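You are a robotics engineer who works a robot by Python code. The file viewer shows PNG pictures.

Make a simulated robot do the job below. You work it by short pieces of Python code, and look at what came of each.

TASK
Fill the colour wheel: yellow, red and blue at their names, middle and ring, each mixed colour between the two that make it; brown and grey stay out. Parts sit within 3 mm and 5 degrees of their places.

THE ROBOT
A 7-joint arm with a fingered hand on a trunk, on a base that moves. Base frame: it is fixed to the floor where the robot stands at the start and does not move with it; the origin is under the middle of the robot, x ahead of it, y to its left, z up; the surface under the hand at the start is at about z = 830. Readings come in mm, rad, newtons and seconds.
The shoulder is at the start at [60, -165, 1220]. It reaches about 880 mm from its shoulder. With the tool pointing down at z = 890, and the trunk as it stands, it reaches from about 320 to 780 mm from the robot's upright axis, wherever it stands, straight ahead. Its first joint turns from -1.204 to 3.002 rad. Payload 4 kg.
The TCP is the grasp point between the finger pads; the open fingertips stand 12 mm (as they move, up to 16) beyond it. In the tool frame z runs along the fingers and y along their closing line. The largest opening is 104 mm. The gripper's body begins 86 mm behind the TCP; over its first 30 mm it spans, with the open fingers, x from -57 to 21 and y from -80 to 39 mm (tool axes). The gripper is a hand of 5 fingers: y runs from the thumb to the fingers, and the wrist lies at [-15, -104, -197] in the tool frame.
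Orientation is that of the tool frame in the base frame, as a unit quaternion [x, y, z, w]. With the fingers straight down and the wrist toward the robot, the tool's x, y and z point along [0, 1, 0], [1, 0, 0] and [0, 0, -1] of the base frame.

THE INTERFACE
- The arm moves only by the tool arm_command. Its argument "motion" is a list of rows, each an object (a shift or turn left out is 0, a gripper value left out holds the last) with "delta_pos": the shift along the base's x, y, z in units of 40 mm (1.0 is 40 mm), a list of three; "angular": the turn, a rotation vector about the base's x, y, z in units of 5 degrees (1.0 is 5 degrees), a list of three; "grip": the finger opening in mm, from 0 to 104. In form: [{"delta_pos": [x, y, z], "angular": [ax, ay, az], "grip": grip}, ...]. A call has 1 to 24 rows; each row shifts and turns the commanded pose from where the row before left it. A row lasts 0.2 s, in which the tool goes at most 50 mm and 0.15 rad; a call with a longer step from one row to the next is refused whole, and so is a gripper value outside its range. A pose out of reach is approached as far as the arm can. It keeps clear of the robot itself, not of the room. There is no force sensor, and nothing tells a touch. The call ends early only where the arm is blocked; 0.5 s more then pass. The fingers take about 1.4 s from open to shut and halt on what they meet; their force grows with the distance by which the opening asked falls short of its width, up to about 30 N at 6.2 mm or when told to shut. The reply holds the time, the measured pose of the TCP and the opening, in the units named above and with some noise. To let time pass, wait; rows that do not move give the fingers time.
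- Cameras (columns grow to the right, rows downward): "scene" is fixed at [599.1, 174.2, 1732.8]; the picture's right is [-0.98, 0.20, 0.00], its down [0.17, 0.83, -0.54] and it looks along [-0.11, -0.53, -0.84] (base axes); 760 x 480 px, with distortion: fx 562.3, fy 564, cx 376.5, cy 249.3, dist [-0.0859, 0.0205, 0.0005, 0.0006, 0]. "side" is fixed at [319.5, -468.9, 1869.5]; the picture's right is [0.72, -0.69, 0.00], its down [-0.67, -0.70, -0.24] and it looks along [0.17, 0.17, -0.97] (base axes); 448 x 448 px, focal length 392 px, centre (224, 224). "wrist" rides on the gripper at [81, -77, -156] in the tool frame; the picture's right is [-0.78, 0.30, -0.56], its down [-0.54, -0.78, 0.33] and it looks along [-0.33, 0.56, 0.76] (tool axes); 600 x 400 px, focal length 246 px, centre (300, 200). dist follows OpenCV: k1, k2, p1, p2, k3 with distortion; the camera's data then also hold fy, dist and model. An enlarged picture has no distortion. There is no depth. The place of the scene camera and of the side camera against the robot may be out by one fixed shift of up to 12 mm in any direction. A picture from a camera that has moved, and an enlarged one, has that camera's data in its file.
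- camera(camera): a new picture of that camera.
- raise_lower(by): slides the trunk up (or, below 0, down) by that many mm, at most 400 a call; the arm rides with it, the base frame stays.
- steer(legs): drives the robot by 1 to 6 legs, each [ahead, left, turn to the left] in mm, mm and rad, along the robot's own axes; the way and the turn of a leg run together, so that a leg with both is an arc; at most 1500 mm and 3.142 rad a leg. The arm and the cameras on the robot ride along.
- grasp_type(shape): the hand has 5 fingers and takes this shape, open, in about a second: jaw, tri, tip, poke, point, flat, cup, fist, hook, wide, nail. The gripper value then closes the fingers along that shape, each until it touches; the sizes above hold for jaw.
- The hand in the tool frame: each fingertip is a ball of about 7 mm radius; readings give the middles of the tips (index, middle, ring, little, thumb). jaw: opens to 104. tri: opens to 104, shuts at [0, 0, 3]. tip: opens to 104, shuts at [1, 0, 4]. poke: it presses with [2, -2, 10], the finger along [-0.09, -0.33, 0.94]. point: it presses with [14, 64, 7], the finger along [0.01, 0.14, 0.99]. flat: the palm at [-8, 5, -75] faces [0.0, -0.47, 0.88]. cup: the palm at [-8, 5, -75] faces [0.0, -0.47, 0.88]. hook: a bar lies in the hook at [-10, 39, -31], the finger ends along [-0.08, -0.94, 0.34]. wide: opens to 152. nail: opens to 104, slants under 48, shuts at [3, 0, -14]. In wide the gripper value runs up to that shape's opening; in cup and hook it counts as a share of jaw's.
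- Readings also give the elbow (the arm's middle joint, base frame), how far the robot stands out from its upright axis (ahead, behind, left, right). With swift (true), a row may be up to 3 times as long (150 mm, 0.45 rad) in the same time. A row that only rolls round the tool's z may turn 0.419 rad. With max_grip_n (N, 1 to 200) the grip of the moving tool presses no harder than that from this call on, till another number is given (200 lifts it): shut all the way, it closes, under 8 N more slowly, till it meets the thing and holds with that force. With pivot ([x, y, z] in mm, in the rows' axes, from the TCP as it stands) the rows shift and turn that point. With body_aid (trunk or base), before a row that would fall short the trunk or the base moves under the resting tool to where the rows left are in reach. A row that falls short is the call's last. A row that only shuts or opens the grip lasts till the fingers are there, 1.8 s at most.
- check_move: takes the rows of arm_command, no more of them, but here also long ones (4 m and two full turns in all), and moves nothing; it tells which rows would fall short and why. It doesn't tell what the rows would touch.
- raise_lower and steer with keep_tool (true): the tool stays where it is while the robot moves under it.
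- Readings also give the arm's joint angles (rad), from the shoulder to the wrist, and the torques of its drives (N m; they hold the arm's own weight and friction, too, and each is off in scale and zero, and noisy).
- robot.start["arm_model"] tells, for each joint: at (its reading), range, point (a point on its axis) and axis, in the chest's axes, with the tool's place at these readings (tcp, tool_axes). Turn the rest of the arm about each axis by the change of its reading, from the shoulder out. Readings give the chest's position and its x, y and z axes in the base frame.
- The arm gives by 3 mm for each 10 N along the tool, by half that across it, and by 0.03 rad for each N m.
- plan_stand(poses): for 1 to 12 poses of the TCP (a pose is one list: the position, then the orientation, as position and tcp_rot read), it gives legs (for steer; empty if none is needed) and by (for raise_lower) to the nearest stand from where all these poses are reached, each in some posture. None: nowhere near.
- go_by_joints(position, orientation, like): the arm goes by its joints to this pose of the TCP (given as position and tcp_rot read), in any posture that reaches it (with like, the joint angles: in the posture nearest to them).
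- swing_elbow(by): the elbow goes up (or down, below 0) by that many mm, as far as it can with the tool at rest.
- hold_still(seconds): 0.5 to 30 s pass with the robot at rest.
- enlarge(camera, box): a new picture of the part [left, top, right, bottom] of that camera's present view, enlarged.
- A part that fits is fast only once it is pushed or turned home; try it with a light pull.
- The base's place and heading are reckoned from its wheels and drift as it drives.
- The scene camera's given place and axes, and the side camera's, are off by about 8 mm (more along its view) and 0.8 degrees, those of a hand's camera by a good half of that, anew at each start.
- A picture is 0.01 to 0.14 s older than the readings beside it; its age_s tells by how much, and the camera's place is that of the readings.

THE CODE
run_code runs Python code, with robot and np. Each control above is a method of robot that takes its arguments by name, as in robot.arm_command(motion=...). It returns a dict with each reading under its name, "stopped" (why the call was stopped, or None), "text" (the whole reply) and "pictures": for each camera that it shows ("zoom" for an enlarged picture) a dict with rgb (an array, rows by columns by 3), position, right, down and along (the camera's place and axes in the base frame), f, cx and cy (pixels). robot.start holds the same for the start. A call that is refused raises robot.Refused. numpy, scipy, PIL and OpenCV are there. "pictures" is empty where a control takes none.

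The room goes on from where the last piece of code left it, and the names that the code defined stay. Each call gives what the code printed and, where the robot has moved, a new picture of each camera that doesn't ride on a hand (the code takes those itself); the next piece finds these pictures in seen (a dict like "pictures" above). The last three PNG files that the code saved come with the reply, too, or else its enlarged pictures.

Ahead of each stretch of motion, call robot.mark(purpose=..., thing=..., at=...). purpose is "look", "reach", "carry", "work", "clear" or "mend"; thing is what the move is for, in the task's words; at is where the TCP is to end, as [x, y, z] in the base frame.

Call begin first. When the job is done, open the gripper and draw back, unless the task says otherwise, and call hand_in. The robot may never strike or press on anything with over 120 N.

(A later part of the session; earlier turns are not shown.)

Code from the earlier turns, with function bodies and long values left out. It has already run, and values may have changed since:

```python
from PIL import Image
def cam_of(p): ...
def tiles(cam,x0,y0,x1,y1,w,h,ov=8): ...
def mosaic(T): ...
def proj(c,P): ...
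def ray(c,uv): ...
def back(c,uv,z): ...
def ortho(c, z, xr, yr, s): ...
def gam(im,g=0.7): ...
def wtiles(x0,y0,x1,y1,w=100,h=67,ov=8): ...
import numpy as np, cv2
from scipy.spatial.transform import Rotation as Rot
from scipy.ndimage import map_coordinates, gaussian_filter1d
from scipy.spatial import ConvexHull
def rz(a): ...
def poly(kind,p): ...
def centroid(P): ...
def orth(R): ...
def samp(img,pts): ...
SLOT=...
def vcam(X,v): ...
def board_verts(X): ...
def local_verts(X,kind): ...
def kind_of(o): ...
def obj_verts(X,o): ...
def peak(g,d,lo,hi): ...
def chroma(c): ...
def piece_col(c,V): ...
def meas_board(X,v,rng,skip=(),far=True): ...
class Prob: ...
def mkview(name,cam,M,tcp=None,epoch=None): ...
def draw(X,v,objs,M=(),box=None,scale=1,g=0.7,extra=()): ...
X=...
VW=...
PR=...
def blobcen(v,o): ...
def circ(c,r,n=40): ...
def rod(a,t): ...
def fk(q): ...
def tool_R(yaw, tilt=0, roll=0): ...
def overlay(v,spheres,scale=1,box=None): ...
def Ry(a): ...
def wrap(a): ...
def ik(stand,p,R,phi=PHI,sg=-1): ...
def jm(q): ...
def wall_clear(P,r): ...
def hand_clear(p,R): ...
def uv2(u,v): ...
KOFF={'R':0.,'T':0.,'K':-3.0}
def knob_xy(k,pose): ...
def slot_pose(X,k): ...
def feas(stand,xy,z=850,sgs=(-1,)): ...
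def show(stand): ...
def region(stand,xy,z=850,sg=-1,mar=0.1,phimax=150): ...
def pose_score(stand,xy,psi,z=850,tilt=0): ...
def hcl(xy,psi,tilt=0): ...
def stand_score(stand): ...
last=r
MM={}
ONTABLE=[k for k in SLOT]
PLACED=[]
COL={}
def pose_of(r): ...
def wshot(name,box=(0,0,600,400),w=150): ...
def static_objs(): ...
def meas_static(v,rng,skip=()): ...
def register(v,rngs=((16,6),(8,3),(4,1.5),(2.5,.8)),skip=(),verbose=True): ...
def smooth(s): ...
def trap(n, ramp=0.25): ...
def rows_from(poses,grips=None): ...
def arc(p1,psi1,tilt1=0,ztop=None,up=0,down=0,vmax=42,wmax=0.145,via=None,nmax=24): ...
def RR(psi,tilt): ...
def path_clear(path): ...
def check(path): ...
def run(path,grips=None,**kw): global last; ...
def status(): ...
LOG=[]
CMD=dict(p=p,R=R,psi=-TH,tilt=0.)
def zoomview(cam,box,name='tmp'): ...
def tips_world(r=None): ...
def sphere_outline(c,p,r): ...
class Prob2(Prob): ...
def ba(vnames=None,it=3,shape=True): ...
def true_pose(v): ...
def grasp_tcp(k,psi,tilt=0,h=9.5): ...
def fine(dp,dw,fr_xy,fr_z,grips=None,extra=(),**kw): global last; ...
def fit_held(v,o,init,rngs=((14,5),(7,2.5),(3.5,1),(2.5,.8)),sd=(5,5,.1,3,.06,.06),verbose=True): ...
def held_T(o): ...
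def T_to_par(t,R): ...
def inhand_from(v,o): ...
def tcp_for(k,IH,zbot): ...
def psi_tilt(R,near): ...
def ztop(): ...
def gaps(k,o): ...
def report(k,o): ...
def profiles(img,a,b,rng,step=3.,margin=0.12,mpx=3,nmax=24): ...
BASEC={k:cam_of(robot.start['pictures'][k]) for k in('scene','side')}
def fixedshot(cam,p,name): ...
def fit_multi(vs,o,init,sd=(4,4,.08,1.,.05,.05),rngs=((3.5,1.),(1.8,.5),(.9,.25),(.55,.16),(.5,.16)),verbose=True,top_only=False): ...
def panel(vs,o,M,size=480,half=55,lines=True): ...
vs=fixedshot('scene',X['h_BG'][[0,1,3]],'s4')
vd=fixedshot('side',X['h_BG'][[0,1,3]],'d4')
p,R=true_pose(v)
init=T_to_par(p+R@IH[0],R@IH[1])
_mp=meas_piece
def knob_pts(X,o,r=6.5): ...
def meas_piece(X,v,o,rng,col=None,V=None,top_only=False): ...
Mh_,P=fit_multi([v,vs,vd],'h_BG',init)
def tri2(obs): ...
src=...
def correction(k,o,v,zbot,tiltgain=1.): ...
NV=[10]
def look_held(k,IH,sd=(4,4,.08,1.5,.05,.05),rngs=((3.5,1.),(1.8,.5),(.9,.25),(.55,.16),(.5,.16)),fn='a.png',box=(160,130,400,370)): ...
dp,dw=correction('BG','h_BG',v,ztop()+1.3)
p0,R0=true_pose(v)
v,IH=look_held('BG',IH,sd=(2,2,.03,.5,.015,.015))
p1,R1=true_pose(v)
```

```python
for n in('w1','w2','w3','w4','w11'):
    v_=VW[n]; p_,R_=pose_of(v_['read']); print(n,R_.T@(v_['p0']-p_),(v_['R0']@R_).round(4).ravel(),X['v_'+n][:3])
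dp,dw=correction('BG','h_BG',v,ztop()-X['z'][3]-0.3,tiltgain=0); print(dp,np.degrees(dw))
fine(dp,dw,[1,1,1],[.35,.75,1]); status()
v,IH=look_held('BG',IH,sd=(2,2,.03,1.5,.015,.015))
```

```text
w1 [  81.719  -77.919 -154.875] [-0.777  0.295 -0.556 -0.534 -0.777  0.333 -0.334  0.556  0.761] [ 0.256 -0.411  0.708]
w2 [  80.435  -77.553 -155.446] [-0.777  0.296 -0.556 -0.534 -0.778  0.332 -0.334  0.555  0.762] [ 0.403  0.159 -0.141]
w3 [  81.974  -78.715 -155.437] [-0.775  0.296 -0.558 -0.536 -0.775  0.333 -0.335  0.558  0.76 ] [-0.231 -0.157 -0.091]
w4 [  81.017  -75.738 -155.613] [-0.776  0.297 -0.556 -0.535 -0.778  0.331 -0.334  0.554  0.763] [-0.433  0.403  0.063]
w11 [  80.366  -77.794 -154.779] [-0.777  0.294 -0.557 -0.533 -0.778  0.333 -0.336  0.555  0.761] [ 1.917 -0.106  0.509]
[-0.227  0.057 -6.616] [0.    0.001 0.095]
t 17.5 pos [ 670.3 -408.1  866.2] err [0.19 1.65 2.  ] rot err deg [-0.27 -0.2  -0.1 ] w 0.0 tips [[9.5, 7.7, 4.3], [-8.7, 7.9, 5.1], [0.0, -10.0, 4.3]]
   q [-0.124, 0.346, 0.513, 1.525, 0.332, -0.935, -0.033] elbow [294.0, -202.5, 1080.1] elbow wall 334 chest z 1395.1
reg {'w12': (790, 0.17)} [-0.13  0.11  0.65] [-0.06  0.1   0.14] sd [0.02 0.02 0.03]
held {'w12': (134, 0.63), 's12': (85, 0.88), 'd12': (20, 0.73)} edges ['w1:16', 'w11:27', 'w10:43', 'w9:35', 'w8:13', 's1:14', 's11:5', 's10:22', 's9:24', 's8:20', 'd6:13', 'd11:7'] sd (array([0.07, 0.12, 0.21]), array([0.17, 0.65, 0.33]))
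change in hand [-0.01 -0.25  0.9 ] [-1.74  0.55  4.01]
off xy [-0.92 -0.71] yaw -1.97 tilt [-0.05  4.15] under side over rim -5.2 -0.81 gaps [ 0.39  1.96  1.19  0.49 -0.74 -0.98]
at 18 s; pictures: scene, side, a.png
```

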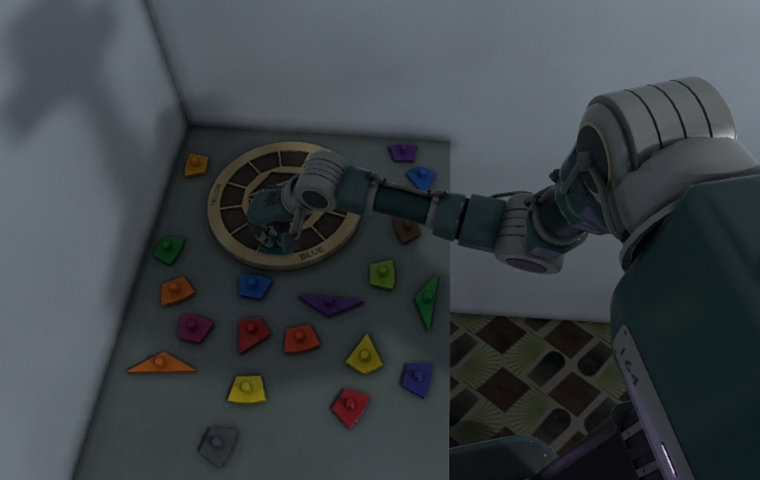

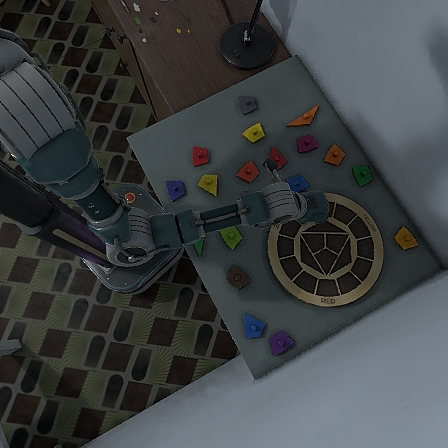

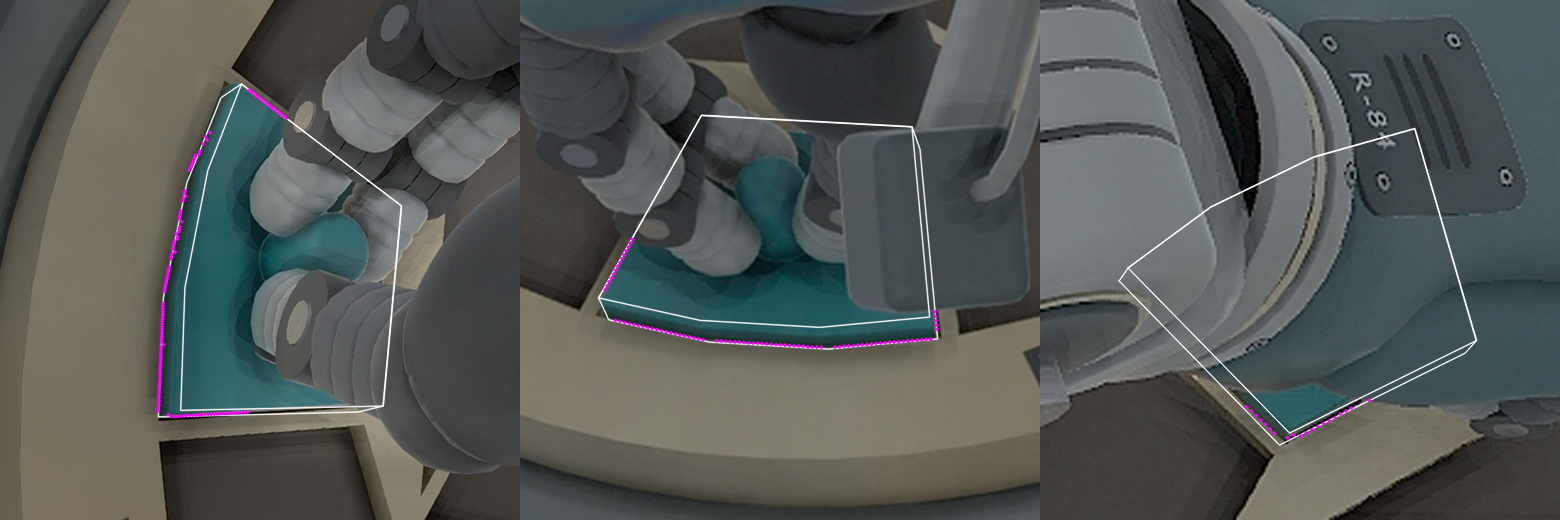

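```python
src=r'''
MOUNT_T=np.array([81.,-77.4,-155.6]); MOUNT_R=orth(np.array([[-0.7768,0.2956,-0.5562],[-0.5343,-0.7773,0.3325],[-0.334,0.5553,0.7617]]))
def true_pose(v):
    R=v['R0'].T@MOUNT_R; p=v['p0']-R@MOUNT_T; e=X['v_'+v['name']]; D=Rot.from_rotvec(e[3:]).as_matrix()
    p=v['tcp']+D@(p-v['tcp'])+e[:3]; R=D@R
    if v['epoch'] in X: e=X[v['epoch']]; p=rz(e[2])@p+np.array([e[0],e[1],0]); R=rz(e[2])@R
    return p,R
def seat_panel(k,vs,size=520,half=None):
    sp=slot_pose(X,k); z=ztop()-X['z'][3]; X['t_'+k]=np.array([sp[0],sp[1],sp[2],z,0,0]); V=obj_verts(X,'t_'+k); n=len(V)//2; ims=[]
    half=half or (45 if SLOT[k][0]=='R' else 66)
    for v in vs:
        c=vcam(X,v); cen=V.mean(0); u=proj(c,cen); r=int(half*c['f']/((cen-c['pos'])@c['R'][2]))
        box=[max(0,int(u[0]-r)),max(0,int(u[1]-r)),u[0]+r,u[1]+r]; sc=size/(2*r)
        im=draw(X,v,[],box=box,scale=sc,g=.55)
        for a,b in zip(V[:n],np.roll(V[:n],-1,0)):
            for s in np.linspace(0,1,max(3,int(np.linalg.norm(a-b)/4)),endpoint=False):
                q=(proj(c,a+s*(b-a))-box[:2])*sc-.5; cv2.circle(im,(int(q[0]*16),int(q[1]*16)),16,(255,255,255),-1,cv2.LINE_AA,4)
        out=np.zeros((size,size,3),np.uint8); h,w=min(size,im.shape[0]),min(size,im.shape[1]); out[:h,:w]=im[:h,:w]; ims.append(out)
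    return np.hstack(ims)
'''
open('lib12.py','w').write(src); exec(src)
for n in list(PR):
    if n.startswith('v_'): PR[n]=(np.zeros(6),[.7,.7,.7,.0012,.0012,.0012])
_ws=wshot
def wshot(name,*a,**k):
    v=_ws(name,*a,**k); PR['v_'+name]=(np.zeros(6),[.7,.7,.7,.0012,.0012,.0012]); return v
for n in('w2','w3','w4','w11','w12'): print(n,true_pose(VW[n])[0],VW[n]['read']['position'])
Image.fromarray(seat_panel('BG',[VW['w12'],VW['s12'],VW['d12']],600,40)).save('a.png')
```

```text
w2 [ 660.47  -120.912  884.763] [659.9, -120.4, 885.1]
w3 [ 658.436 -118.062  851.288] [659.8, -118.0, 851.2]
w4 [ 670.198 -408.062  873.846] [669.4, -407.8, 873.9]
w11 [ 670.506 -408.254  871.359] [669.4, -407.5, 871.5]
w12 [ 670.046 -407.77   865.752] [670.3, -408.1, 866.2]
at 18 s; pictures: a.png
```

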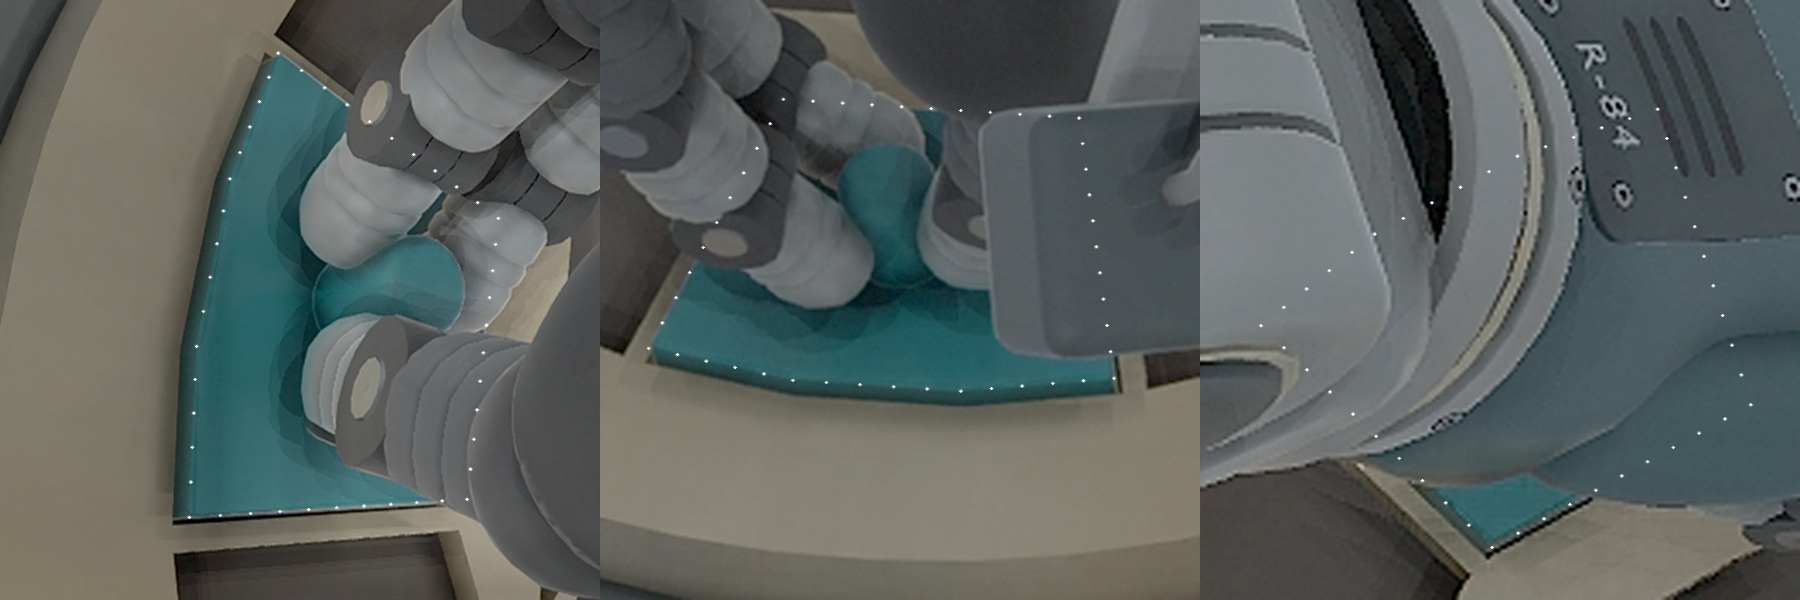

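```python
src=r'''
_ov=obj_verts
X['knob']=np.array([6.5,16.,2.])
def obj_verts(X,o):
    if o[0]!='k': return _ov(X,o)
    h='h'+o[1:]; p=X[h]; r,H,rf=X['knob']; z0=X['z'][1]; x0=KOFF[kind_of(o)]+(X['koff'][0] if kind_of(o)=='K' else 0)
    L=np.concatenate([circ([x0,0,z0+H-rf+rf*np.sin(a)],r-rf+rf*np.cos(a),48) for a in np.radians([0,15,30,45,60,75,90])]+[circ([x0,0,z0],r,48)])
    return L@(Rot.from_rotvec([p[4],p[5],0]).as_matrix()@rz(p[2])).T+np.array([p[0],p[1],p[3]])
X['koff']=np.zeros(1)
_deps=Prob.deps
Prob.deps=lambda s,vn,o:(_deps(s,vn,o)|({'h'+o[1:],'knob','koff'} if o[0]=='k' else set()))
def meas_knob(X,v,h,rng):
    o='k'+h[1:]; c=vcam(X,v); uv=proj(c,obj_verts(X,o)); hull=ConvexHull(uv).vertices; cen=uv.mean(0); out=[]
    col=COL[(v['cam'],o.split('_')[1])]; sat=np.linalg.norm(col-1/3); dr=(col-1/3)/sat; d=np.arange(-rng-4,rng+4.01,.25); H,W=c['rgb'].shape[:2]
    if uv.min()<rng+8 or uv[:,0].max()>W-rng-8 or uv[:,1].max()>H-rng-8: return []
    for i,j in zip(hull,np.roll(hull,-1)):
        if i>=7*48 or j>=7*48: continue
        t=uv[j]-uv[i]; L=np.linalg.norm(t)
        if L<.8: continue
        t/=L; nn=np.array([t[1],-t[0]]); b=(uv[i]+uv[j])/2; nn*=np.sign(nn@(b-cen))
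        pr=samp(c['rgb'],(b+d[:,None]*nn)[None])[0].astype(np.float32); prs=gaussian_filter1d(pr,2.5,axis=0)
        ch=(prs+5)/(prs+5).sum(-1,keepdims=True)-1/3; al=ch@dr
        sim=np.clip(np.minimum(al/sat,1)-1.3*np.maximum(np.linalg.norm(ch-al[:,None]*dr,axis=-1)/sat-.1,0),0,1)
        e,s=peak(-np.gradient(gaussian_filter1d(sim,2)),d,-rng,rng)
        if e is None or np.interp(e-3.5,d,sim)<.5 or np.interp(e+3,d,sim)>.2: continue
        out.append((v['name'],o,i,j,(b+e*nn)[None]))
    return out
def fit_multi(vs,o,init,sd=(4,4,.08,1.,.05,.05),rngs=((3.5,1.),(1.8,.5),(.9,.25),(.55,.16),(.5,.16)),verbose=True,knob=True,free=()):
    X[o]=np.array(init,float); pr={o:(X[o].copy(),list(sd))}
    for rmm,kmm in rngs:
        M=[]
        for v in vs:
            c=vcam(X,v); ppm=c['f']/((obj_verts(X,o).mean(0)-c['pos'])@c['R'][2])
            M+=meas_piece(X,v,o,max(1.8,rmm*ppm))
            if knob and v['cam']=='wrist' and rmm<2: M+=meas_knob(X,v,o,max(2.5,rmm*ppm))
        P=Prob(X,{v['name']:v for v in vs},M,[o]+list(free),pr)
        for g in P.G:
            if g[1][0]=='k': P.G[g][3]=P.G[g][3]*.4
        P.solve(4,max(.6,kmm*4))
    if verbose: print('held',P.stats(),'edges',[m[0][0]+str(int(m[2]))+':'+str(len(m[4])) for m in M if m[1]==o],'knob',sum(m[1]!=o for m in M),'sd',P.sd[o][[0,1,3]].round(2),np.degrees(P.sd[o][[2,4,5]]).round(2))
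    return M,P
def panel(vs,o,M,size=480,half=55,lines=True):
    ims=[]
    for v in vs:
        c=vcam(X,v); cen=obj_verts(X,o).mean(0); u=proj(c,cen); r=int(half*c['f']/((cen-c['pos'])@c['R'][2]))
        im=draw(X,v,[o] if lines else [],[m for m in M if m[1][1:]==o[1:]],box=[u[0]-r,u[1]-r,u[0]+r,u[1]+r],scale=size/(2*r),g=.6)
        out=np.zeros((size,size,3),np.uint8); h,w=min(size,im.shape[0]),min(size,im.shape[1]); out[:h,:w]=im[:h,:w]; ims.append(out)
    return np.hstack(ims)
'''
open('lib13.py','w').write(src); exec(src)
sp=slot_pose(X,'BG')
for n,ini in(('4',[sp[0]+.24,sp[1]+1.13,sp[2]-.036,ztop()+4,.036,-.024]),('11',[sp[0]+.2,sp[1],sp[2],ztop()+1.6,0,0])):
    vs_=[VW['w'+n],VW['s'+n],VW['d'+n]]
    fit_multi(vs_,'h_BG',ini,knob=False,rngs=((.9,.25),(.5,.16))); report('BG','h_BG'); ih=inhand_from(vs_[0],'h_BG'); print('IH',ih[0],'normal',ih[1][:,2],'knob at tips',ih[0]+ih[1][:,2]*17.2)
    Mk=meas_knob(X,vs_[0],'h_BG',5); Pk=Prob(X,VW,Mk,[],{}); print(len(Mk),Pk.res(list(Pk.G)))
    X['knob'][:]=[6.5,16,2]; Pk=Prob(X,VW,Mk,['knob'],{'knob':(X['knob'].copy(),[.2,.5,1.])}).solve(4,.7); print(X['knob'],Pk.stats())
    h0=X['h_BG'].copy(); Mh_,P=fit_multi(vs_[:1],'h_BG',h0,sd=(4,4,.08,1.5,.05,.05),rngs=((.9,.25),(.5,.16))); report('BG','h_BG')
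Image.fromarray(panel(vs_[:1],'h_BG',Mh_,800,40)).save('a.png')
```

```text
held {'w4': (183, 0.22), 's4': (110, 0.24), 'd4': (8, 0.29)} edges ['w1:19', 'w11:60', 'w10:37', 'w9:37', 'w8:30', 's1:15', 's0:4', 's11:23', 's10:22', 's9:25', 's8:21', 'd6:8'] knob 0 sd [0.04 0.09 0.14] [0.19 0.27 0.34]
off xy [0.24 1.12] yaw -2.08 tilt [ 2.12 -1.37] under side over rim 2.84 5.18 gaps [ 0.16 -0.16 -0.87 -1.45  0.35  1.07]
IH [ 0.982  1.254 22.196] normal [-0.046 -0.003 -0.999] knob at tips [0.195 1.202 5.014]
14 {('w4', 'k_BG'): array([-2.763, -3.32 , -4.045, -4.277, -4.686, -5.106, -4.816, -4.019, -3.432, -3.031, -2.069, -1.731, -0.871, -0.075])}
[ 6.381 16.679  1.049] {'w4': (14, 1.59)}
held {'w4': (203, 0.16)} edges ['w1:19', 'w11:60', 'w10:37', 'w9:37', 'w8:29'] knob 21 sd [0.06 0.13 0.26] [0.18 0.64 0.3 ]
off xy [0.17 1.32] yaw -2.51 tilt [ 2.19 -0.48] under side over rim 3.53 5.34 gaps [ 0.14 -0.26 -1.13 -1.85  0.14  1.11]
held {'w11': (190, 0.15), 's11': (90, 0.32), 'd11': (25, 0.16)} edges ['w1:19', 'w11:60', 'w10:43', 'w9:43', 'w8:25', 's1:14', 's11:8', 's10:22', 's9:25', 's8:21', 'd6:15', 'd11:10'] knob 0 sd [0.05 0.1  0.18] [0.16 0.67 0.36]
off xy [ 0.23 -0.09] yaw -0.1 tilt [-0.66  0.18] under side over rim 1.29 1.82 gaps [0.41 0.65 0.66 0.67 0.89 0.56]
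IH [ 0.916  1.431 22.211] normal [-0.037 -0.001 -0.999] knob at tips [0.287 1.414 5.022]
22 {('w11', 'k_BG'): array([ 0.008, -0.468, -1.155, -0.827, -1.22 , -1.049, -1.827, -1.876, -2.216, -1.776, -2.149, -2.299, -1.759, -1.91 , -1.246, -1.255, -0.775, -0.375, -0.442,
       -0.152,  0.531,  3.028])}
[ 6.089 17.211  0.56 ] {'w11': (22, 0.37)}
held {'w11': (209, 0.13)} edges ['w1:19', 'w11:60', 'w10:43', 'w9:43', 'w8:24'] knob 20 sd [0.05 0.11 0.22] [0.15 0.48 0.23]
off xy [ 0.18 -0.02] yaw -0.19 tilt [-0.65  0.33] under side over rim 1.38 2.03 gaps [0.45 0.62 0.58 0.56 0.82 0.59]
at 18 s; pictures: a.png
```

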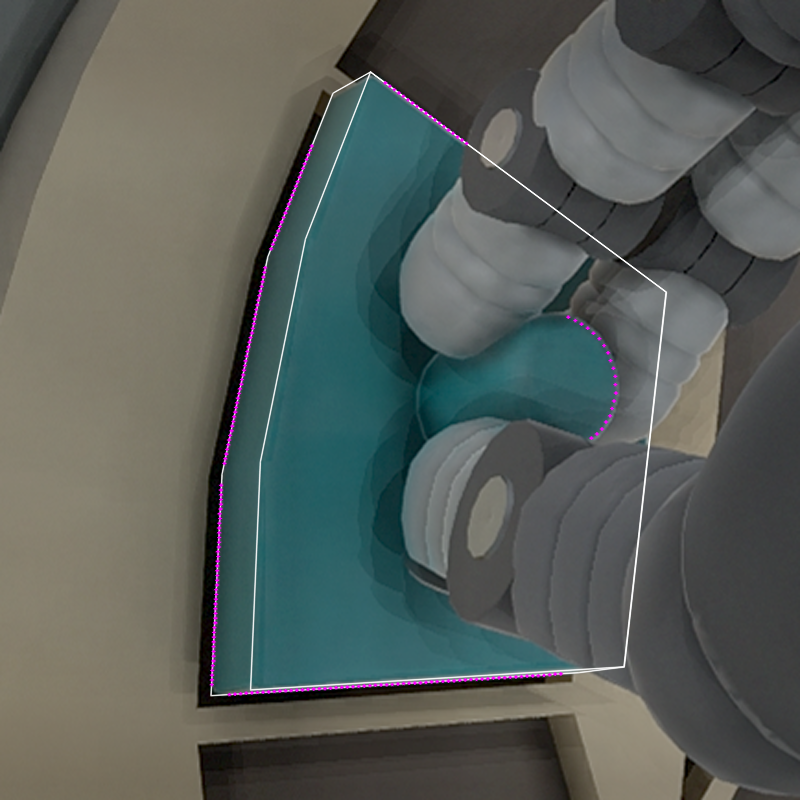

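```python
src=r'''
X['koff']=np.zeros(3)
def obj_verts(X,o):
    if o[0]!='k': return _ov(X,o)
    k=o.split('_')[1]
    if o[1]=='p': q=X['p_'+k]; p=np.array([q[0],q[1],q[2],X['z'][0],0,0])
    else: p=X['h_'+k]
    r,H,rf=X['knob']; z0=X['z'][1]; x0=KOFF[kind_of(o)]+X['koff']['RKT'.index(kind_of(o))]
    L=np.concatenate([circ([x0,0,z0+H-rf+rf*np.sin(a)],r-rf+rf*np.cos(a),48) for a in np.radians([0,15,30,45,60,75,90])]+[circ([x0,0,z0],r,48)])
    return L@(Rot.from_rotvec([p[4],p[5],0]).as_matrix()@rz(p[2])).T+np.array([p[0],p[1],p[3]])
'''
open('lib14.py','w').write(src); exec(src)
def meas_knob_tab(v,k,rng):
    o='kp_'+k; c=vcam(X,v); V=obj_verts(X,o)
    if ((V-c['pos'])@c['R'][2]<50).any(): return []
    uv=proj(c,V); hull=ConvexHull(uv).vertices; cen=uv.mean(0); out=[]; d=np.arange(-rng-4,rng+4.01,.25); H,W=c['rgb'].shape[:2]
    if uv.min()<rng+8 or uv[:,0].max()>W-rng-8 or uv[:,1].max()>H-rng-8: return []
    cc=chroma(samp(c['rgb'],cen[None,None])[0,0].astype(float)); col=COL[(v['cam'],k)]
    if np.linalg.norm(cc-col)>.5*np.linalg.norm(col-1/3): return []
    for i,j in zip(hull,np.roll(hull,-1)):
        t=uv[j]-uv[i]; L=np.linalg.norm(t)
        if L<.8: continue
        t/=L; nn=np.array([t[1],-t[0]]); b=(uv[i]+uv[j])/2; nn*=np.sign(nn@(b-cen))
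        prs=gaussian_filter1d(samp(c['rgb'],(b+d[:,None]*nn)[None])[0].astype(np.float32),3,axis=0)
        g=np.linalg.norm(np.gradient(prs,axis=0),axis=1)*(1+.2*np.tanh(d)); e,s=peak(g,d,-rng,rng)
        if e is None or s<.8: continue
        out.append((v['name'],o,i,j,(b+e*nn)[None]))
    return out
X['knob'][:]=[6.5,16,2]
for rng in(4,3,2):
    Mk=[m for n in('w0','w1','w2','w3','w4','scene0') for k in SLOT if not(k=='BG' and n in('w3','w4')) for m in meas_knob_tab(VW[n],k,rng)]
    Pk=Prob(X,VW,Mk,['knob','koff'],{}).solve(3,.7); print(len(Mk),X['knob'],X['koff'],Pk.stats())
ims=[]
for n,k in(('w3','R'),('w3','RO'),('w2','Yk'),('w2','BG'),('w4','B'),('w1','Gt'),('w1','Vt'),('w0','Ot')):
    c=vcam(X,VW[n]); V=obj_verts(X,'kp_'+k); uv=proj(c,V); u=(uv.max(0)+uv.min(0))/2; r=int(np.ptp(uv,axis=0).max()*.7)
    im=draw(X,VW[n],[],box=[u[0]-r,u[1]-r,u[0]+r,u[1]+r],scale=180/r,g=.6,extra=[V[ConvexHull(uv).vertices]]); o_=np.zeros((360,360,3),np.uint8); h,w=min(360,im.shape[0]),min(360,im.shape[1]); o_[:h,:w]=im[:h,:w]; ims.append(o_)
Image.fromarray(np.vstack([np.hstack(ims[:4]),np.hstack(ims[4:])])).save('a.png')
for n,ini in(('4',[sp[0]+.24,sp[1]+1.13,sp[2]-.036,ztop()+4,.036,-.024]),('11',[sp[0]+.2,sp[1],sp[2],ztop()+1.6,0,0])):
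    vs_=[VW['w'+n],VW['s'+n],VW['d'+n]]
    for vv in(vs_,vs_[:1]):
        fit_multi(vv,'h_BG',ini,rngs=((1.2,.4),(.9,.25),(.5,.16))); report('BG','h_BG'); ih=inhand_from(vs_[0],'h_BG'); print('   IH',ih[0],'normal',ih[1][:,2],'knob at tips',ih[0]+ih[1][:,2]*17.2)
```

```text
2690 [ 6.401 17.249  1.202] [-0.315 -0.031  0.004] {'w0': (864, 0.69), 'w1': (659, 0.53), 'w2': (188, 0.95), 'w3': (78, 1.34), 'w4': (41, 0.48), 'scene0': (860, 0.55)}
2582 [ 6.404 16.974  0.527] [-0.354 -0.007  0.011] {'w0': (824, 0.62), 'w1': (649, 0.48), 'w2': (179, 0.69), 'w3': (92, 0.66), 'w4': (44, 0.74), 'scene0': (794, 0.46)}
2471 [ 6.394 16.881  0.347] [-0.362  0.004  0.016] {'w0': (796, 0.57), 'w1': (613, 0.45), 'w2': (173, 0.66), 'w3': (79, 0.63), 'w4': (42, 0.73), 'scene0': (768, 0.42)}
held {'w4': (197, 0.25), 's4': (110, 0.3), 'd4': (9, 0.13)} edges ['w1:19', 'w11:60', 'w10:37', 'w9:37', 'w8:30', 's1:15', 's0:4', 's11:23', 's10:22', 's9:25', 's8:21', 'd6:9'] knob 14 sd [0.05 0.09 0.14] [0.17 0.27 0.27]
off xy [0.25 1.1 ] yaw -1.95 tilt [ 2.   -1.62] under side over rim 2.74 5.29 gaps [ 0.21 -0.17 -0.84 -1.38  0.39  1.1 ]
   IH [ 0.972  1.264 22.218] normal [-0.046 -0.008 -0.999] knob at tips [0.179 1.13  5.036]
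held {'w4': (203, 0.28)} edges ['w1:19', 'w11:60', 'w10:37', 'w9:37', 'w8:30'] knob 20 sd [0.07 0.13 0.29] [0.19 0.56 0.36]
off xy [0.23 0.82] yaw -2.22 tilt [-1.03 -0.28] under side over rim 3.92 5.07 gaps [-0.04  0.11 -0.62 -1.22  0.28  0.72]
   IH [ 0.715  1.391 21.753] normal [ 0.012 -0.013 -1.   ] knob at tips [0.914 1.165 4.555]
held {'w11': (210, 0.19), 's11': (91, 0.29), 'd11': (24, 0.15)} edges ['w1:19', 'w11:60', 'w10:43', 'w9:43', 'w8:26', 's1:15', 's11:8', 's10:22', 's9:25', 's8:21', 'd6:13', 'd11:11'] knob 19 sd [0.04 0.09 0.17] [0.15 0.63 0.32]
off xy [ 0.24 -0.19] yaw -0.05 tilt [-1.33  0.21] under side over rim 1.05 2.15 gaps [0.38 0.73 0.76 0.8  0.91 0.49]
   IH [ 0.833  1.484 22.192] normal [-0.026 -0.006 -1.   ] knob at tips [0.386 1.386 4.998]
held {'w11': (212, 0.32)} edges ['w1:19', 'w11:60', 'w10:43', 'w9:43', 'w8:27'] knob 20 sd [0.06 0.13 0.26] [0.19 0.52 0.33]
off xy [ 0.26 -0.43] yaw 0.07 tilt [-3.35  0.46] under side over rim 0.45 3.24 gaps [0.25 0.91 1.01 1.1  0.92 0.29]
   IH [ 0.622  1.611 22.019] normal [ 0.007 -0.018 -1.   ] knob at tips [0.747 1.303 4.822]
at 18 s; pictures: a.png
```

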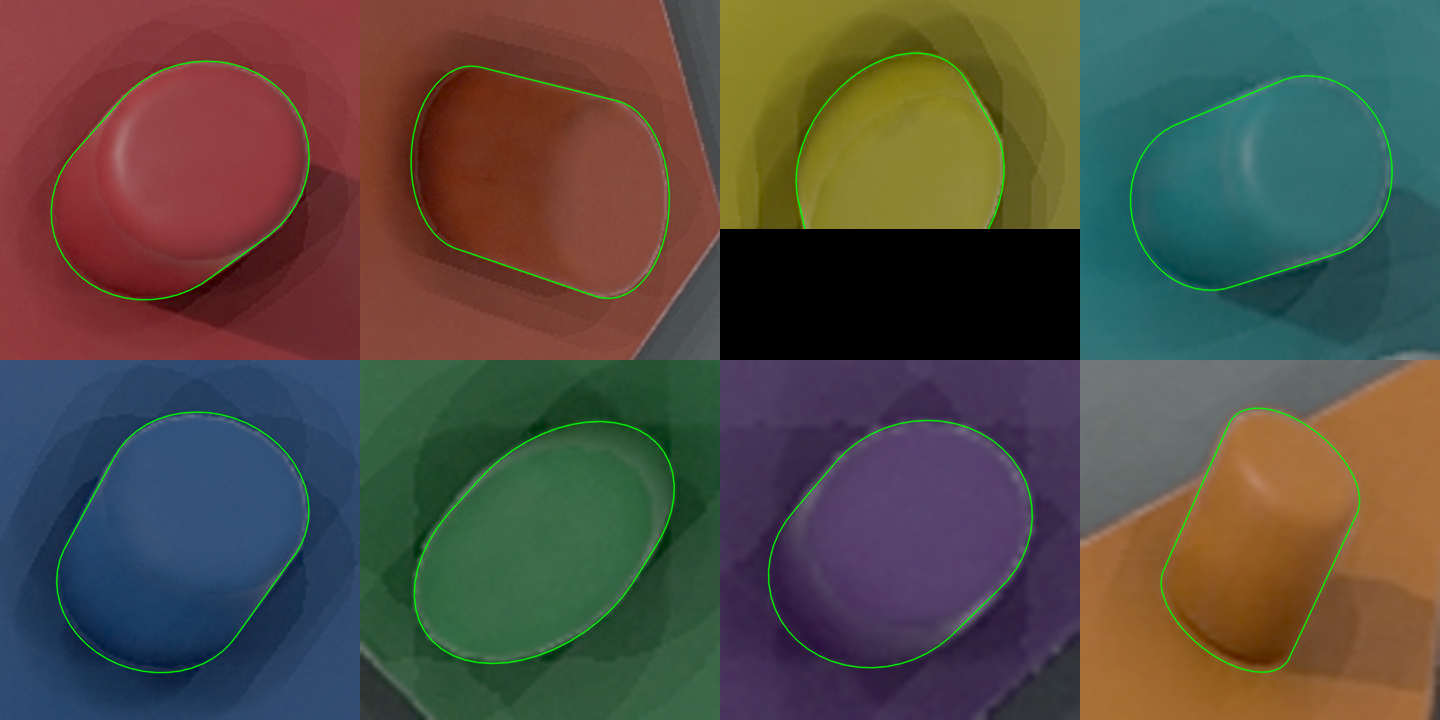

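```python
src=r'''
X['knob'][:]=[6.1,16.9,.35]
def stand_now():
    c=last['chest position']; return (c[0],c[1],last['robot x, y, heading'][2],c[2])
def obstacles(skip=None):
    O=[(knob_xy(k,X['p_'+k]),X['z'][0]+25) for k in ONTABLE if k!=skip]+[(knob_xy(k,slot_pose(X,k)),ztop()-X['z'][3]+25) for k in PLACED if k!=skip]
    return O+[(np.array([420.,-408.]),X['z'][0]+25),(np.array([795.,-62.]),X['z'][0]+25)]
def sweep(path,k=None,IH=None,skip=None):
    """least clearance of fingertips (and held piece) to the knobs, and of the piece to the board's top / plates while it travels"""
    pts=[(CMD['p'],CMD['psi'],CMD['tilt'])]+list(path); O=obstacles(skip or k); worst=1e3; wall=1e3; low=1e3
    for (a,b) in zip(pts[:-1],pts[1:]):
        for s in np.linspace(0,1,6):
            p=a[0]+s*(b[0]-a[0]); R=RR(a[1]+s*(b[1]-a[1]),a[2]+s*(b[2]-a[2]))
            y=12 if k else 23; T=p+np.array([[9,y,4],[-9,y,4],[0,-y,4.]])@R.T
            for xy,z in O: worst=min(worst,(np.hypot(np.maximum(np.linalg.norm(T[:,:2]-xy,axis=1)-6.5,0),np.maximum(T[:,2]-z,0))-8).min())
            if k:
                L=local_verts(X,SLOT[k][0]); L=L[len(L)//2:]; B=p+(IH[0]+L@IH[1].T)@R.T; zb=B[:,2].min(); wall=min(wall,wall_clear(B,0).min())
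                for xy,z in O:
                    d=-cv2.pointPolygonTest(B[:,:2].astype(np.float32),(float(xy[0]),float(xy[1])),True)-6.5
                    worst=min(worst,np.hypot(max(d,0),max(zb-z,0)))
                if min(np.linalg.norm((p-pts[0][0])[:2]),np.linalg.norm((p-pts[-1][0])[:2]))>8: low=min(low,zb)
    return dict(knobs=round(worst,1),piece_wall=round(wall),low=round(low),hand_wall=round(path_clear(path)))
def options(k,tilt=0,stand=None,minclear=15):
    stand=stand or stand_now(); a=knob_xy(k,X['p_'+k]); sp=slot_pose(X,k); b=knob_xy(k,sp); d=wrap(sp[2]-X['p_'+k][2]); out=[]
    for dd in(d,d-np.sign(d)*2*np.pi):
        if abs(dd)>np.radians(285): continue
        for p in np.radians(np.arange(-170,171,10.)):
            if hcl(a,p,tilt)<minclear or hcl(b,p+dd,tilt)<15: continue
            m1,q1=pose_score(stand,a,p,852,tilt); m2,q2=pose_score(stand,b,p+dd,866,tilt)
            if min(m1,m2)<0.05 or abs(q2[6]-q1[6]+dd)>2.8: continue
            out.append((round(np.degrees(p)),round(np.degrees(p+dd)),round(float(m1),2),round(float(m2),2)))
    return out
NAME={'Y':'yellow ring piece','YG':'yellow-green ring piece','G':'green ring piece','BG':'blue-green ring piece','B':'blue ring piece','BV':'blue-violet ring piece','V':'violet ring piece','RV':'red-violet ring piece','R':'red ring piece','RO':'red-orange ring piece','O':'orange ring piece','YO':'yellow-orange ring piece','Yk':'yellow middle piece','Bk':'blue middle piece','Rk':'red middle piece','Gt':'green triangle','Vt':'violet triangle','Ot':'orange triangle'}
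def fl(p): return [round(float(a),1) for a in p]
def rebase(v):
    p,R=true_pose(v); CMD['p']=p; CMD['R']=R; CMD['psi'],CMD['tilt']=psi_tilt(R,CMD['psi'])
def release(k,opening=26,rise=20):
    global last
    robot.mark(purpose='clear',thing=NAME[k],at=fl(CMD['p']+[0,0,rise]))
    last=robot.arm_command(motion=[{'grip':opening},{'delta_pos':[0,0,.35*rise/40]},{'delta_pos':[0,0,.65*rise/40]}]); CMD['p']=CMD['p']+[0,0,rise]
    if k not in PLACED: PLACED.append(k)
    if last['stopped']: print('!!!',last['text'])
GRIP_PT=np.array([0.25,1.3,3.8])
def plan_pick(k,psi,tilt=0,ztr=900,via=None,dz=0):
    tg=grasp_tcp(k,psi,tilt)+[0,0,dz]; return arc(tg,psi,tilt,up=max(0,ztr-CMD['p'][2]),down=max(10,ztr-8-tg[2]),via=via)
def pick(k,psi_deg,tilt_deg=0,opening=30,via=None,force=10):
    global last
    path=plan_pick(k,np.radians(psi_deg),np.radians(tilt_deg),via=via); c=check(path); s=sweep(path,skip=k); print('reach',len(path),c,s)
    if 'every row' not in c or s['knobs']<4 or s['hand_wall']<4: print('NOT RUN'); return False
    robot.mark(purpose='reach',thing=NAME[k],at=fl(path[-1][0]))
    n=len(path); ok=run(path+[path[-1]]*2,[opening]*n+[None,0],max_grip_n=force); status(); return ok
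def predicted_IH(k,tiltpred=True):
    q=X['p_'+k]; p,R=CMD['p'],CMD['R']; Rp=R.T@rz(q[2]); t=R.T@(np.array([q[0],q[1],X['z'][0]])-p)
    c=np.array([0,1.3,4.]); D=Rot.from_rotvec(SETTLE[3:]).as_matrix(); return c+D@(t-c)+SETTLE[:3],D@Rp
SETTLE=np.array([0,0,.8,0,.03,0])
def carry(k,IH,dpsi=None,hover=3.5,via=None,ztr=902):
    d=wrap(slot_pose(X,k)[2]-X['p_'+k][2]) if dpsi is None else np.radians(dpsi)
    tp,tR=tcp_for(k,IH,ztop()+hover); psi,tl=psi_tilt(tR,CMD['psi']+d)
    path=arc(tp,psi,tl,up=max(0,ztr-CMD['p'][2]),down=ztr-tp[2],via=via); c=check(path); s=sweep(path,k,IH); print('carry',len(path),c,s)
    if 'every row' not in c or s['knobs']<3 or s['hand_wall']<2 or s['piece_wall']<5: print('NOT RUN'); return False
    if k in ONTABLE: ONTABLE.remove(k)
    robot.mark(purpose='carry',thing=NAME[k],at=fl(tp-[0,0,hover+5]))
    ok=run(path,last_R=tR); status(); return ok
def run(path,grips=None,last_R=None,**kw):
    global last
    allp=[(p,RR(a,b)) for p,a,b in path]; n=len(path)
    # what the end poses have beyond heading and lean is blended along the way
    w0=Rot.from_matrix(RR(CMD['psi'],CMD['tilt']).T@CMD['R']).as_rotvec(); w1=np.zeros(3) if last_R is None else Rot.from_matrix(allp[-1][1].T@last_R).as_rotvec()
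    m=n-(2 if grips is not None and grips[-1]==0 else 0)
    allp=[(p,R@Rot.from_rotvec(w0+(w1-w0)*min(1,(i+1)/m)).as_matrix()) for i,(p,R) in enumerate(allp)]
    cuts=[0,n] if n<=24 else ([0,n//2,n] if n<=48 else [0,n//3,2*n//3,n])
    for i,j in zip(cuts[:-1],cuts[1:]):
        rows=rows_from(allp[i:j],None if grips is None else grips[i:j])
        rows=[({'grip':r['grip']} if 'grip' in r else {}) if np.abs(r['delta_pos']+r['angular']).max()<1e-6 else r for r in rows]
        last=robot.arm_command(motion=rows,**kw)
        CMD.update(p=path[j-1][0].copy(),R=allp[j-1][1],psi=path[j-1][1],tilt=path[j-1][2]); LOG.append((dict(CMD),{k:v for k,v in last.items() if k!='pictures'}))
        if last['stopped'] or 'short' in last['text']: print('!!!',last['text']); return False
    return True
def show_IH(k,IH,IH0):
    kn=IH[0]+IH[1]@np.array([KOFF[SLOT[k][0]],0,17.2]); print('   knob in tool',kn.round(2),'turn from predicted',np.degrees(Rot.from_matrix(IH[1]@IH0[1].T).as_rotvec()).round(2),'normal',IH[1][:,2].round(3))
'''
open('lib15.py','w').write(src); exec(src)
for k in ONTABLE: print(k,round(np.degrees(wrap(slot_pose(X,k)[2]-X['p_'+k][2]))),[(a,b,min(c,d)) for a,b,c,d in options(k)])
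```

```text
Y -96 [(10, -86, 0.2), (20, -76, 0.36), (30, -66, 0.45), (40, -56, 0.52), (50, -46, 0.55), (60, -36, 0.55), (70, -26, 0.52), (80, -16, 0.47), (90, -6, 0.38), (100, 4, 0.23)]
YG -154 [(50, -104, 0.22), (60, -94, 0.41), (70, -84, 0.49), (80, -74, 0.53), (90, -64, 0.5), (100, -54, 0.42), (110, -44, 0.35), (120, -34, 0.28), (130, -24, 0.22), (140, -14, 0.17), (150, -4, 0.12), (160, 6, 0.09), (170, 16, 0.05)]
G -108 []
B -144 [(-10, -154, 0.1), (0, -144, 0.12), (10, -134, 0.14), (20, -124, 0.18), (30, -114, 0.23), (40, -104, 0.29), (50, -94, 0.39), (60, -84, 0.49), (70, -74, 0.59), (80, -64, 0.54), (90, -54, 0.42), (100, -44, 0.28), (110, -34, 0.12), (-160, 56, 0.12), (-150, 66, 0.19), (-140, 76, 0.22), (-130, 86, 0.22), (-120, 96, 0.24), (-110, 106, 0.27), (-100, 116, 0.31), (-90, 126, 0.26), (-80, 136, 0.22), (-70, 146, 0.19), (-60, 156, 0.08)]
BV -19 [(-70, -89, 0.08), (30, 11, 0.12), (40, 21, 0.23), (50, 31, 0.32), (60, 41, 0.36), (70, 51, 0.4), (80, 61, 0.44), (90, 71, 0.49), (100, 81, 0.52), (110, 91, 0.43), (120, 101, 0.36), (130, 111, 0.3), (140, 121, 0.25), (150, 131, 0.2), (160, 141, 0.17), (170, 151, 0.08)]
V -92 []
RV -51 [(-90, -141, 0.31), (-80, -131, 0.35), (-70, -121, 0.4), (-60, -111, 0.48), (-50, -101, 0.58), (-40, -91, 0.68), (-30, -81, 0.78), (-20, -71, 0.79), (-10, -61, 0.77), (0, -51, 0.76), (10, -41, 0.76), (20, -31, 0.78), (30, -21, 0.78), (40, -11, 0.7), (50, -1, 0.59), (60, 9, 0.46), (70, 19, 0.29)]
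R 88 [(-170, -442, 0.19), (-160, -432, 0.14), (-150, -422, 0.1), (-140, -412, 0.07), (130, -142, 0.06), (140, -132, 0.32), (150, -122, 0.45), (160, -112, 0.38), (170, -102, 0.31)]
RO 163 [(-170, -367, 0.1), (-160, -357, 0.07), (90, -107, 0.24), (100, -97, 0.4), (110, -87, 0.51), (120, -77, 0.5), (130, -67, 0.42), (140, -57, 0.35), (150, -47, 0.28), (160, -37, 0.23), (170, -27, 0.18)]
O -178 []
YO -34 []
Yk 91 [(-80, 11, 0.12), (-70, 21, 0.2), (-60, 31, 0.28), (-50, 41, 0.13), (-170, -439, 0.12), (-160, -429, 0.08), (140, -129, 0.1), (150, -119, 0.33), (160, -109, 0.27), (170, -99, 0.21)]
Bk 25 [(-170, -145, 0.19), (-160, -135, 0.23), (-150, -125, 0.27), (-140, -115, 0.35), (-130, -105, 0.43), (-120, -95, 0.51), (-110, -85, 0.61), (-100, -75, 0.57), (-90, -65, 0.54), (-80, -55, 0.51), (-70, -45, 0.5), (-60, -35, 0.49), (-50, -25, 0.5), (-40, -15, 0.52), (-30, -5, 0.55), (-20, 5, 0.59), (-10, 15, 0.64), (0, 25, 0.65), (10, 35, 0.66)]
Rk 169 [(-140, 29, 0.08), (-130, 39, 0.11), (50, -141, 0.2), (60, -131, 0.4), (70, -121, 0.45), (80, -111, 0.5), (90, -101, 0.57), (100, -91, 0.66), (110, -81, 0.57), (120, -71, 0.48), (130, -61, 0.39), (140, -51, 0.32), (150, -41, 0.26), (160, -31, 0.23), (170, -21, 0.17)]
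Gt 67 [(-120, -53, 0.08), (-110, -43, 0.16), (-100, -33, 0.23), (-90, -23, 0.25), (-80, -13, 0.16), (-70, -3, 0.12), (-60, 7, 0.12), (-50, 17, 0.16), (-40, 27, 0.2), (-30, 37, 0.2), (-20, 47, 0.2), (-10, 57, 0.21)]
Vt 91 [(-120, -29, 0.06), (-110, -19, 0.09), (-100, -9, 0.14), (-90, 1, 0.24), (-80, 11, 0.32), (-70, 21, 0.41), (-60, 31, 0.54), (-50, 41, 0.62), (-40, 51, 0.5), (-30, 61, 0.35), (-20, 71, 0.18), (-170, -439, 0.06), (100, -169, 0.21), (110, -159, 0.24), (120, -149, 0.24), (130, -139, 0.26), (140, -129, 0.27), (150, -119, 0.21), (160, -109, 0.16), (170, -99, 0.12)]
Ot 24 [(-70, -46, 0.27), (-60, -36, 0.44), (-50, -26, 0.56), (-40, -16, 0.64), (-30, -6, 0.59), (-20, 4, 0.48), (-10, 14, 0.33), (0, 24, 0.1)]
at 18 s; pictures: none, as the robot has not moved
```

```python
rebase(VW['w12']); CMD['p'][2]-=1.2
release('BG')
k='RV'
if pick(k,25):
    IH0=predicted_IH(k)
    if carry(k,IH0):
        v,IH=look_held(k,IH0); show_IH(k,IH,IH0); print('true-cmd',true_pose(v)[0]-CMD['p'])
```

```text
reach 8 every row is in reach {'knobs': np.float64(12.7), 'piece_wall': 1000, 'low': 1000, 'hand_wall': 83}
t 23.4 pos [ 828.3 -269.6  852. ] err [-0.74  0.83  1.68] rot err deg [0.22 0.26 0.12] w 4.8 tips [[9.1, 6.4, 4.1], [-8.0, 7.3, 4.1], [0.5, -12.9, 2.5]]
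   q [0.281, 0.398, 0.103, 1.127, 0.675, -0.902, -0.555] elbow [421.1, -210.5, 1101.1] elbow wall 360 chest z 1395.0
carry 13 every row is in reach {'knobs': np.float64(11.5), 'piece_wall': 108, 'low': 866, 'hand_wall': 83}
t 26.4 pos [ 537.9 -540.   873.9] err [-2.84 -0.62  1.05] rot err deg [ 0.46 -0.13 -0.18] w 6.4 tips [[9.1, 6.4, 4.1], [-9.3, 6.9, 3.5], [-0.1, -12.2, 2.0]]
   q [-0.3, 0.445, 0.822, 1.408, 0.562, -0.887, -0.11] elbow [245.3, -239.3, 1102.3] elbow wall 286 chest z 1394.7
reg {'w13': (731, 0.16)} [ 0.12 -0.64 -0.38] [-0.02  0.   -0.05] sd [0.02 0.02 0.04]
held {'w13': (176, 0.24), 's13': (90, 0.36)} edges ['w7:60', 'w0:48', 'w5:10', 'w2:37', 's3:3', 's2:15', 's7:45', 's6:27'] knob 21 sd [0.06 0.13 0.19] [0.16 0.15 0.31]
change in hand [-2.    0.27  0.66] [-5.44 -0.31  2.53]
off xy [-3.25 -1.08] yaw -5.53 tilt [0.11 2.41] under side over rim 4.01 6.14 gaps [-0.52 -1.85 -3.73 -5.27 -0.12  2.23]
   knob in tool [-0.32  0.13  3.93] turn from predicted [ 1.76 -1.98  5.4 ] normal [ 0.003  0.03  -1.   ]
true-cmd [-1.289 -1.499  0.986]
at 26 s; pictures: scene, side, a.png
```

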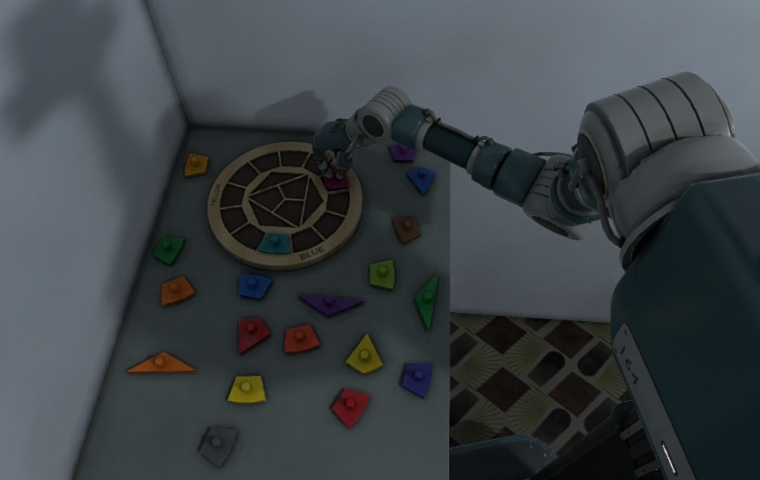

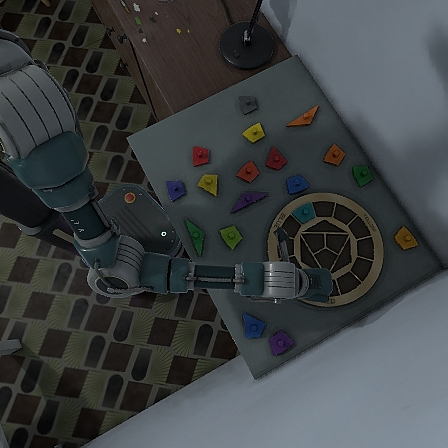

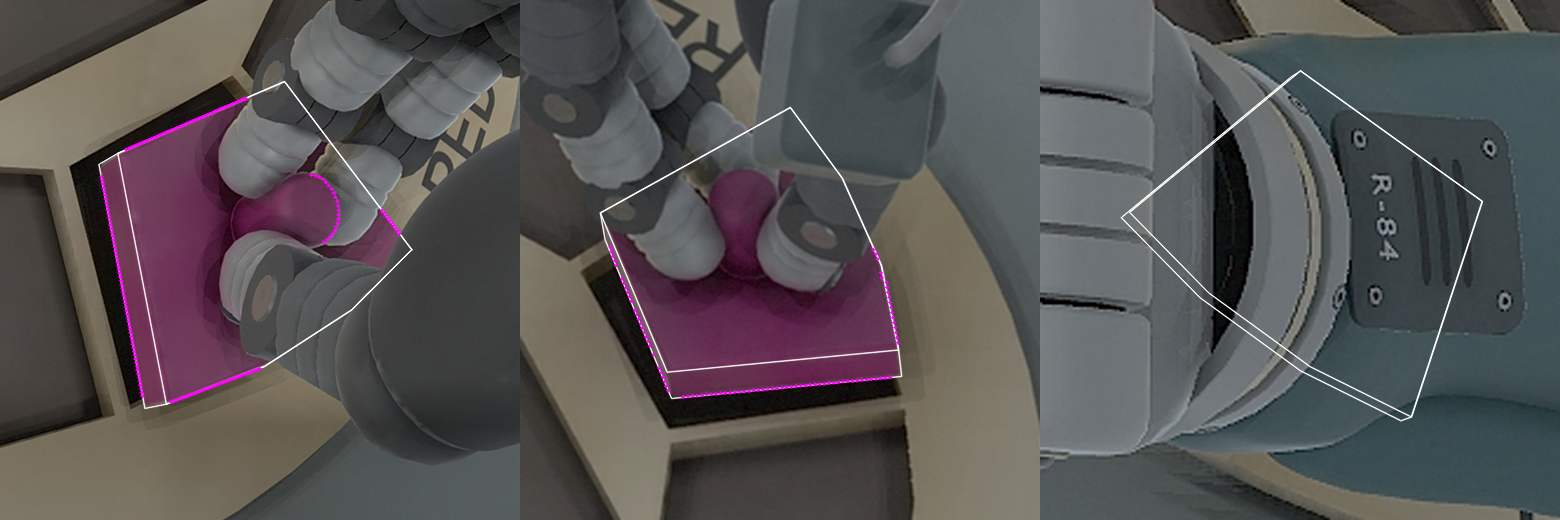

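```python
def align(k,v,IH,h=1.2,tiltgain=1.):
    dp,dw=correction(k,'h_'+k,v,ztop()+h,tiltgain); print('correct',dp.round(2),np.degrees(dw).round(2))
    fine(dp,dw,[.6,1,1],[.2,.6,1])
    return look_held(k,IH,sd=(2,2,.03,.6,.015,.015),rngs=((2.5,.8),(1.2,.35),(.6,.18),(.5,.16)))
def seat(k,v,press=0.8,fn='b.png'):
    dp,dw=correction(k,'h_'+k,v,ztop()-X['z'][3]-press,tiltgain=0); print('seat',dp.round(2),np.degrees(dw).round(2)); z0=true_pose(v)[0][2]; zb=X['h_'+k][3]
    fine(dp,dw,[1,1,1],[.3,.75,1])
    NV[0]+=1; n=str(NV[0]); v2=wshot('w'+n,(160,130,400,370),130); register(v2,rngs=((8,3),(4,1.5),(2.5,.8)),skip=[k]); sp=slot_pose(X,k); c=[sp[0],sp[1],ztop()]
    print('under side now about',round(zb+true_pose(v2)[0][2]-z0-ztop(),2),'(floor -4.75)')
    Image.fromarray(seat_panel(k,[v2,fixedshot('scene',c,'s'+n),fixedshot('side',c,'d'+n)],560)).save(fn); return v2
def ready(k): return gaps(k,'h_'+k).min()>-0.05
v,IH=align(k,v,IH)
if ready(k): v=seat(k,v)
```

```text
correct [ 2.32  1.12 -3.92] [ 0.01 -2.42  5.53]
reg {'w14': (781, 0.16)} [ 1.21 -1.06  0.36] [ 0.05  0.05 -0.  ] sd [0.02 0.03 0.06]
held {'w14': (175, 0.39), 's14': (88, 0.56)} edges ['w7:60', 'w0:48', 'w5:10', 'w2:37', 's5:6', 's4:12', 's2:16', 's7:45', 's6:9'] knob 20 sd [0.05 0.12 0.16] [0.11 0.14 0.28]
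change in hand [ 0.17 -0.23 -0.22] [ 0.33 -0.58 -0.52]
off xy [1.19 0.07] yaw 0.59 tilt [-1.04 -0.53] under side over rim -0.13 1.11 gaps [ 0.45  1.56  1.69  1.83 -0.09 -0.75]
at 28 s; pictures: scene, side, a.png
```

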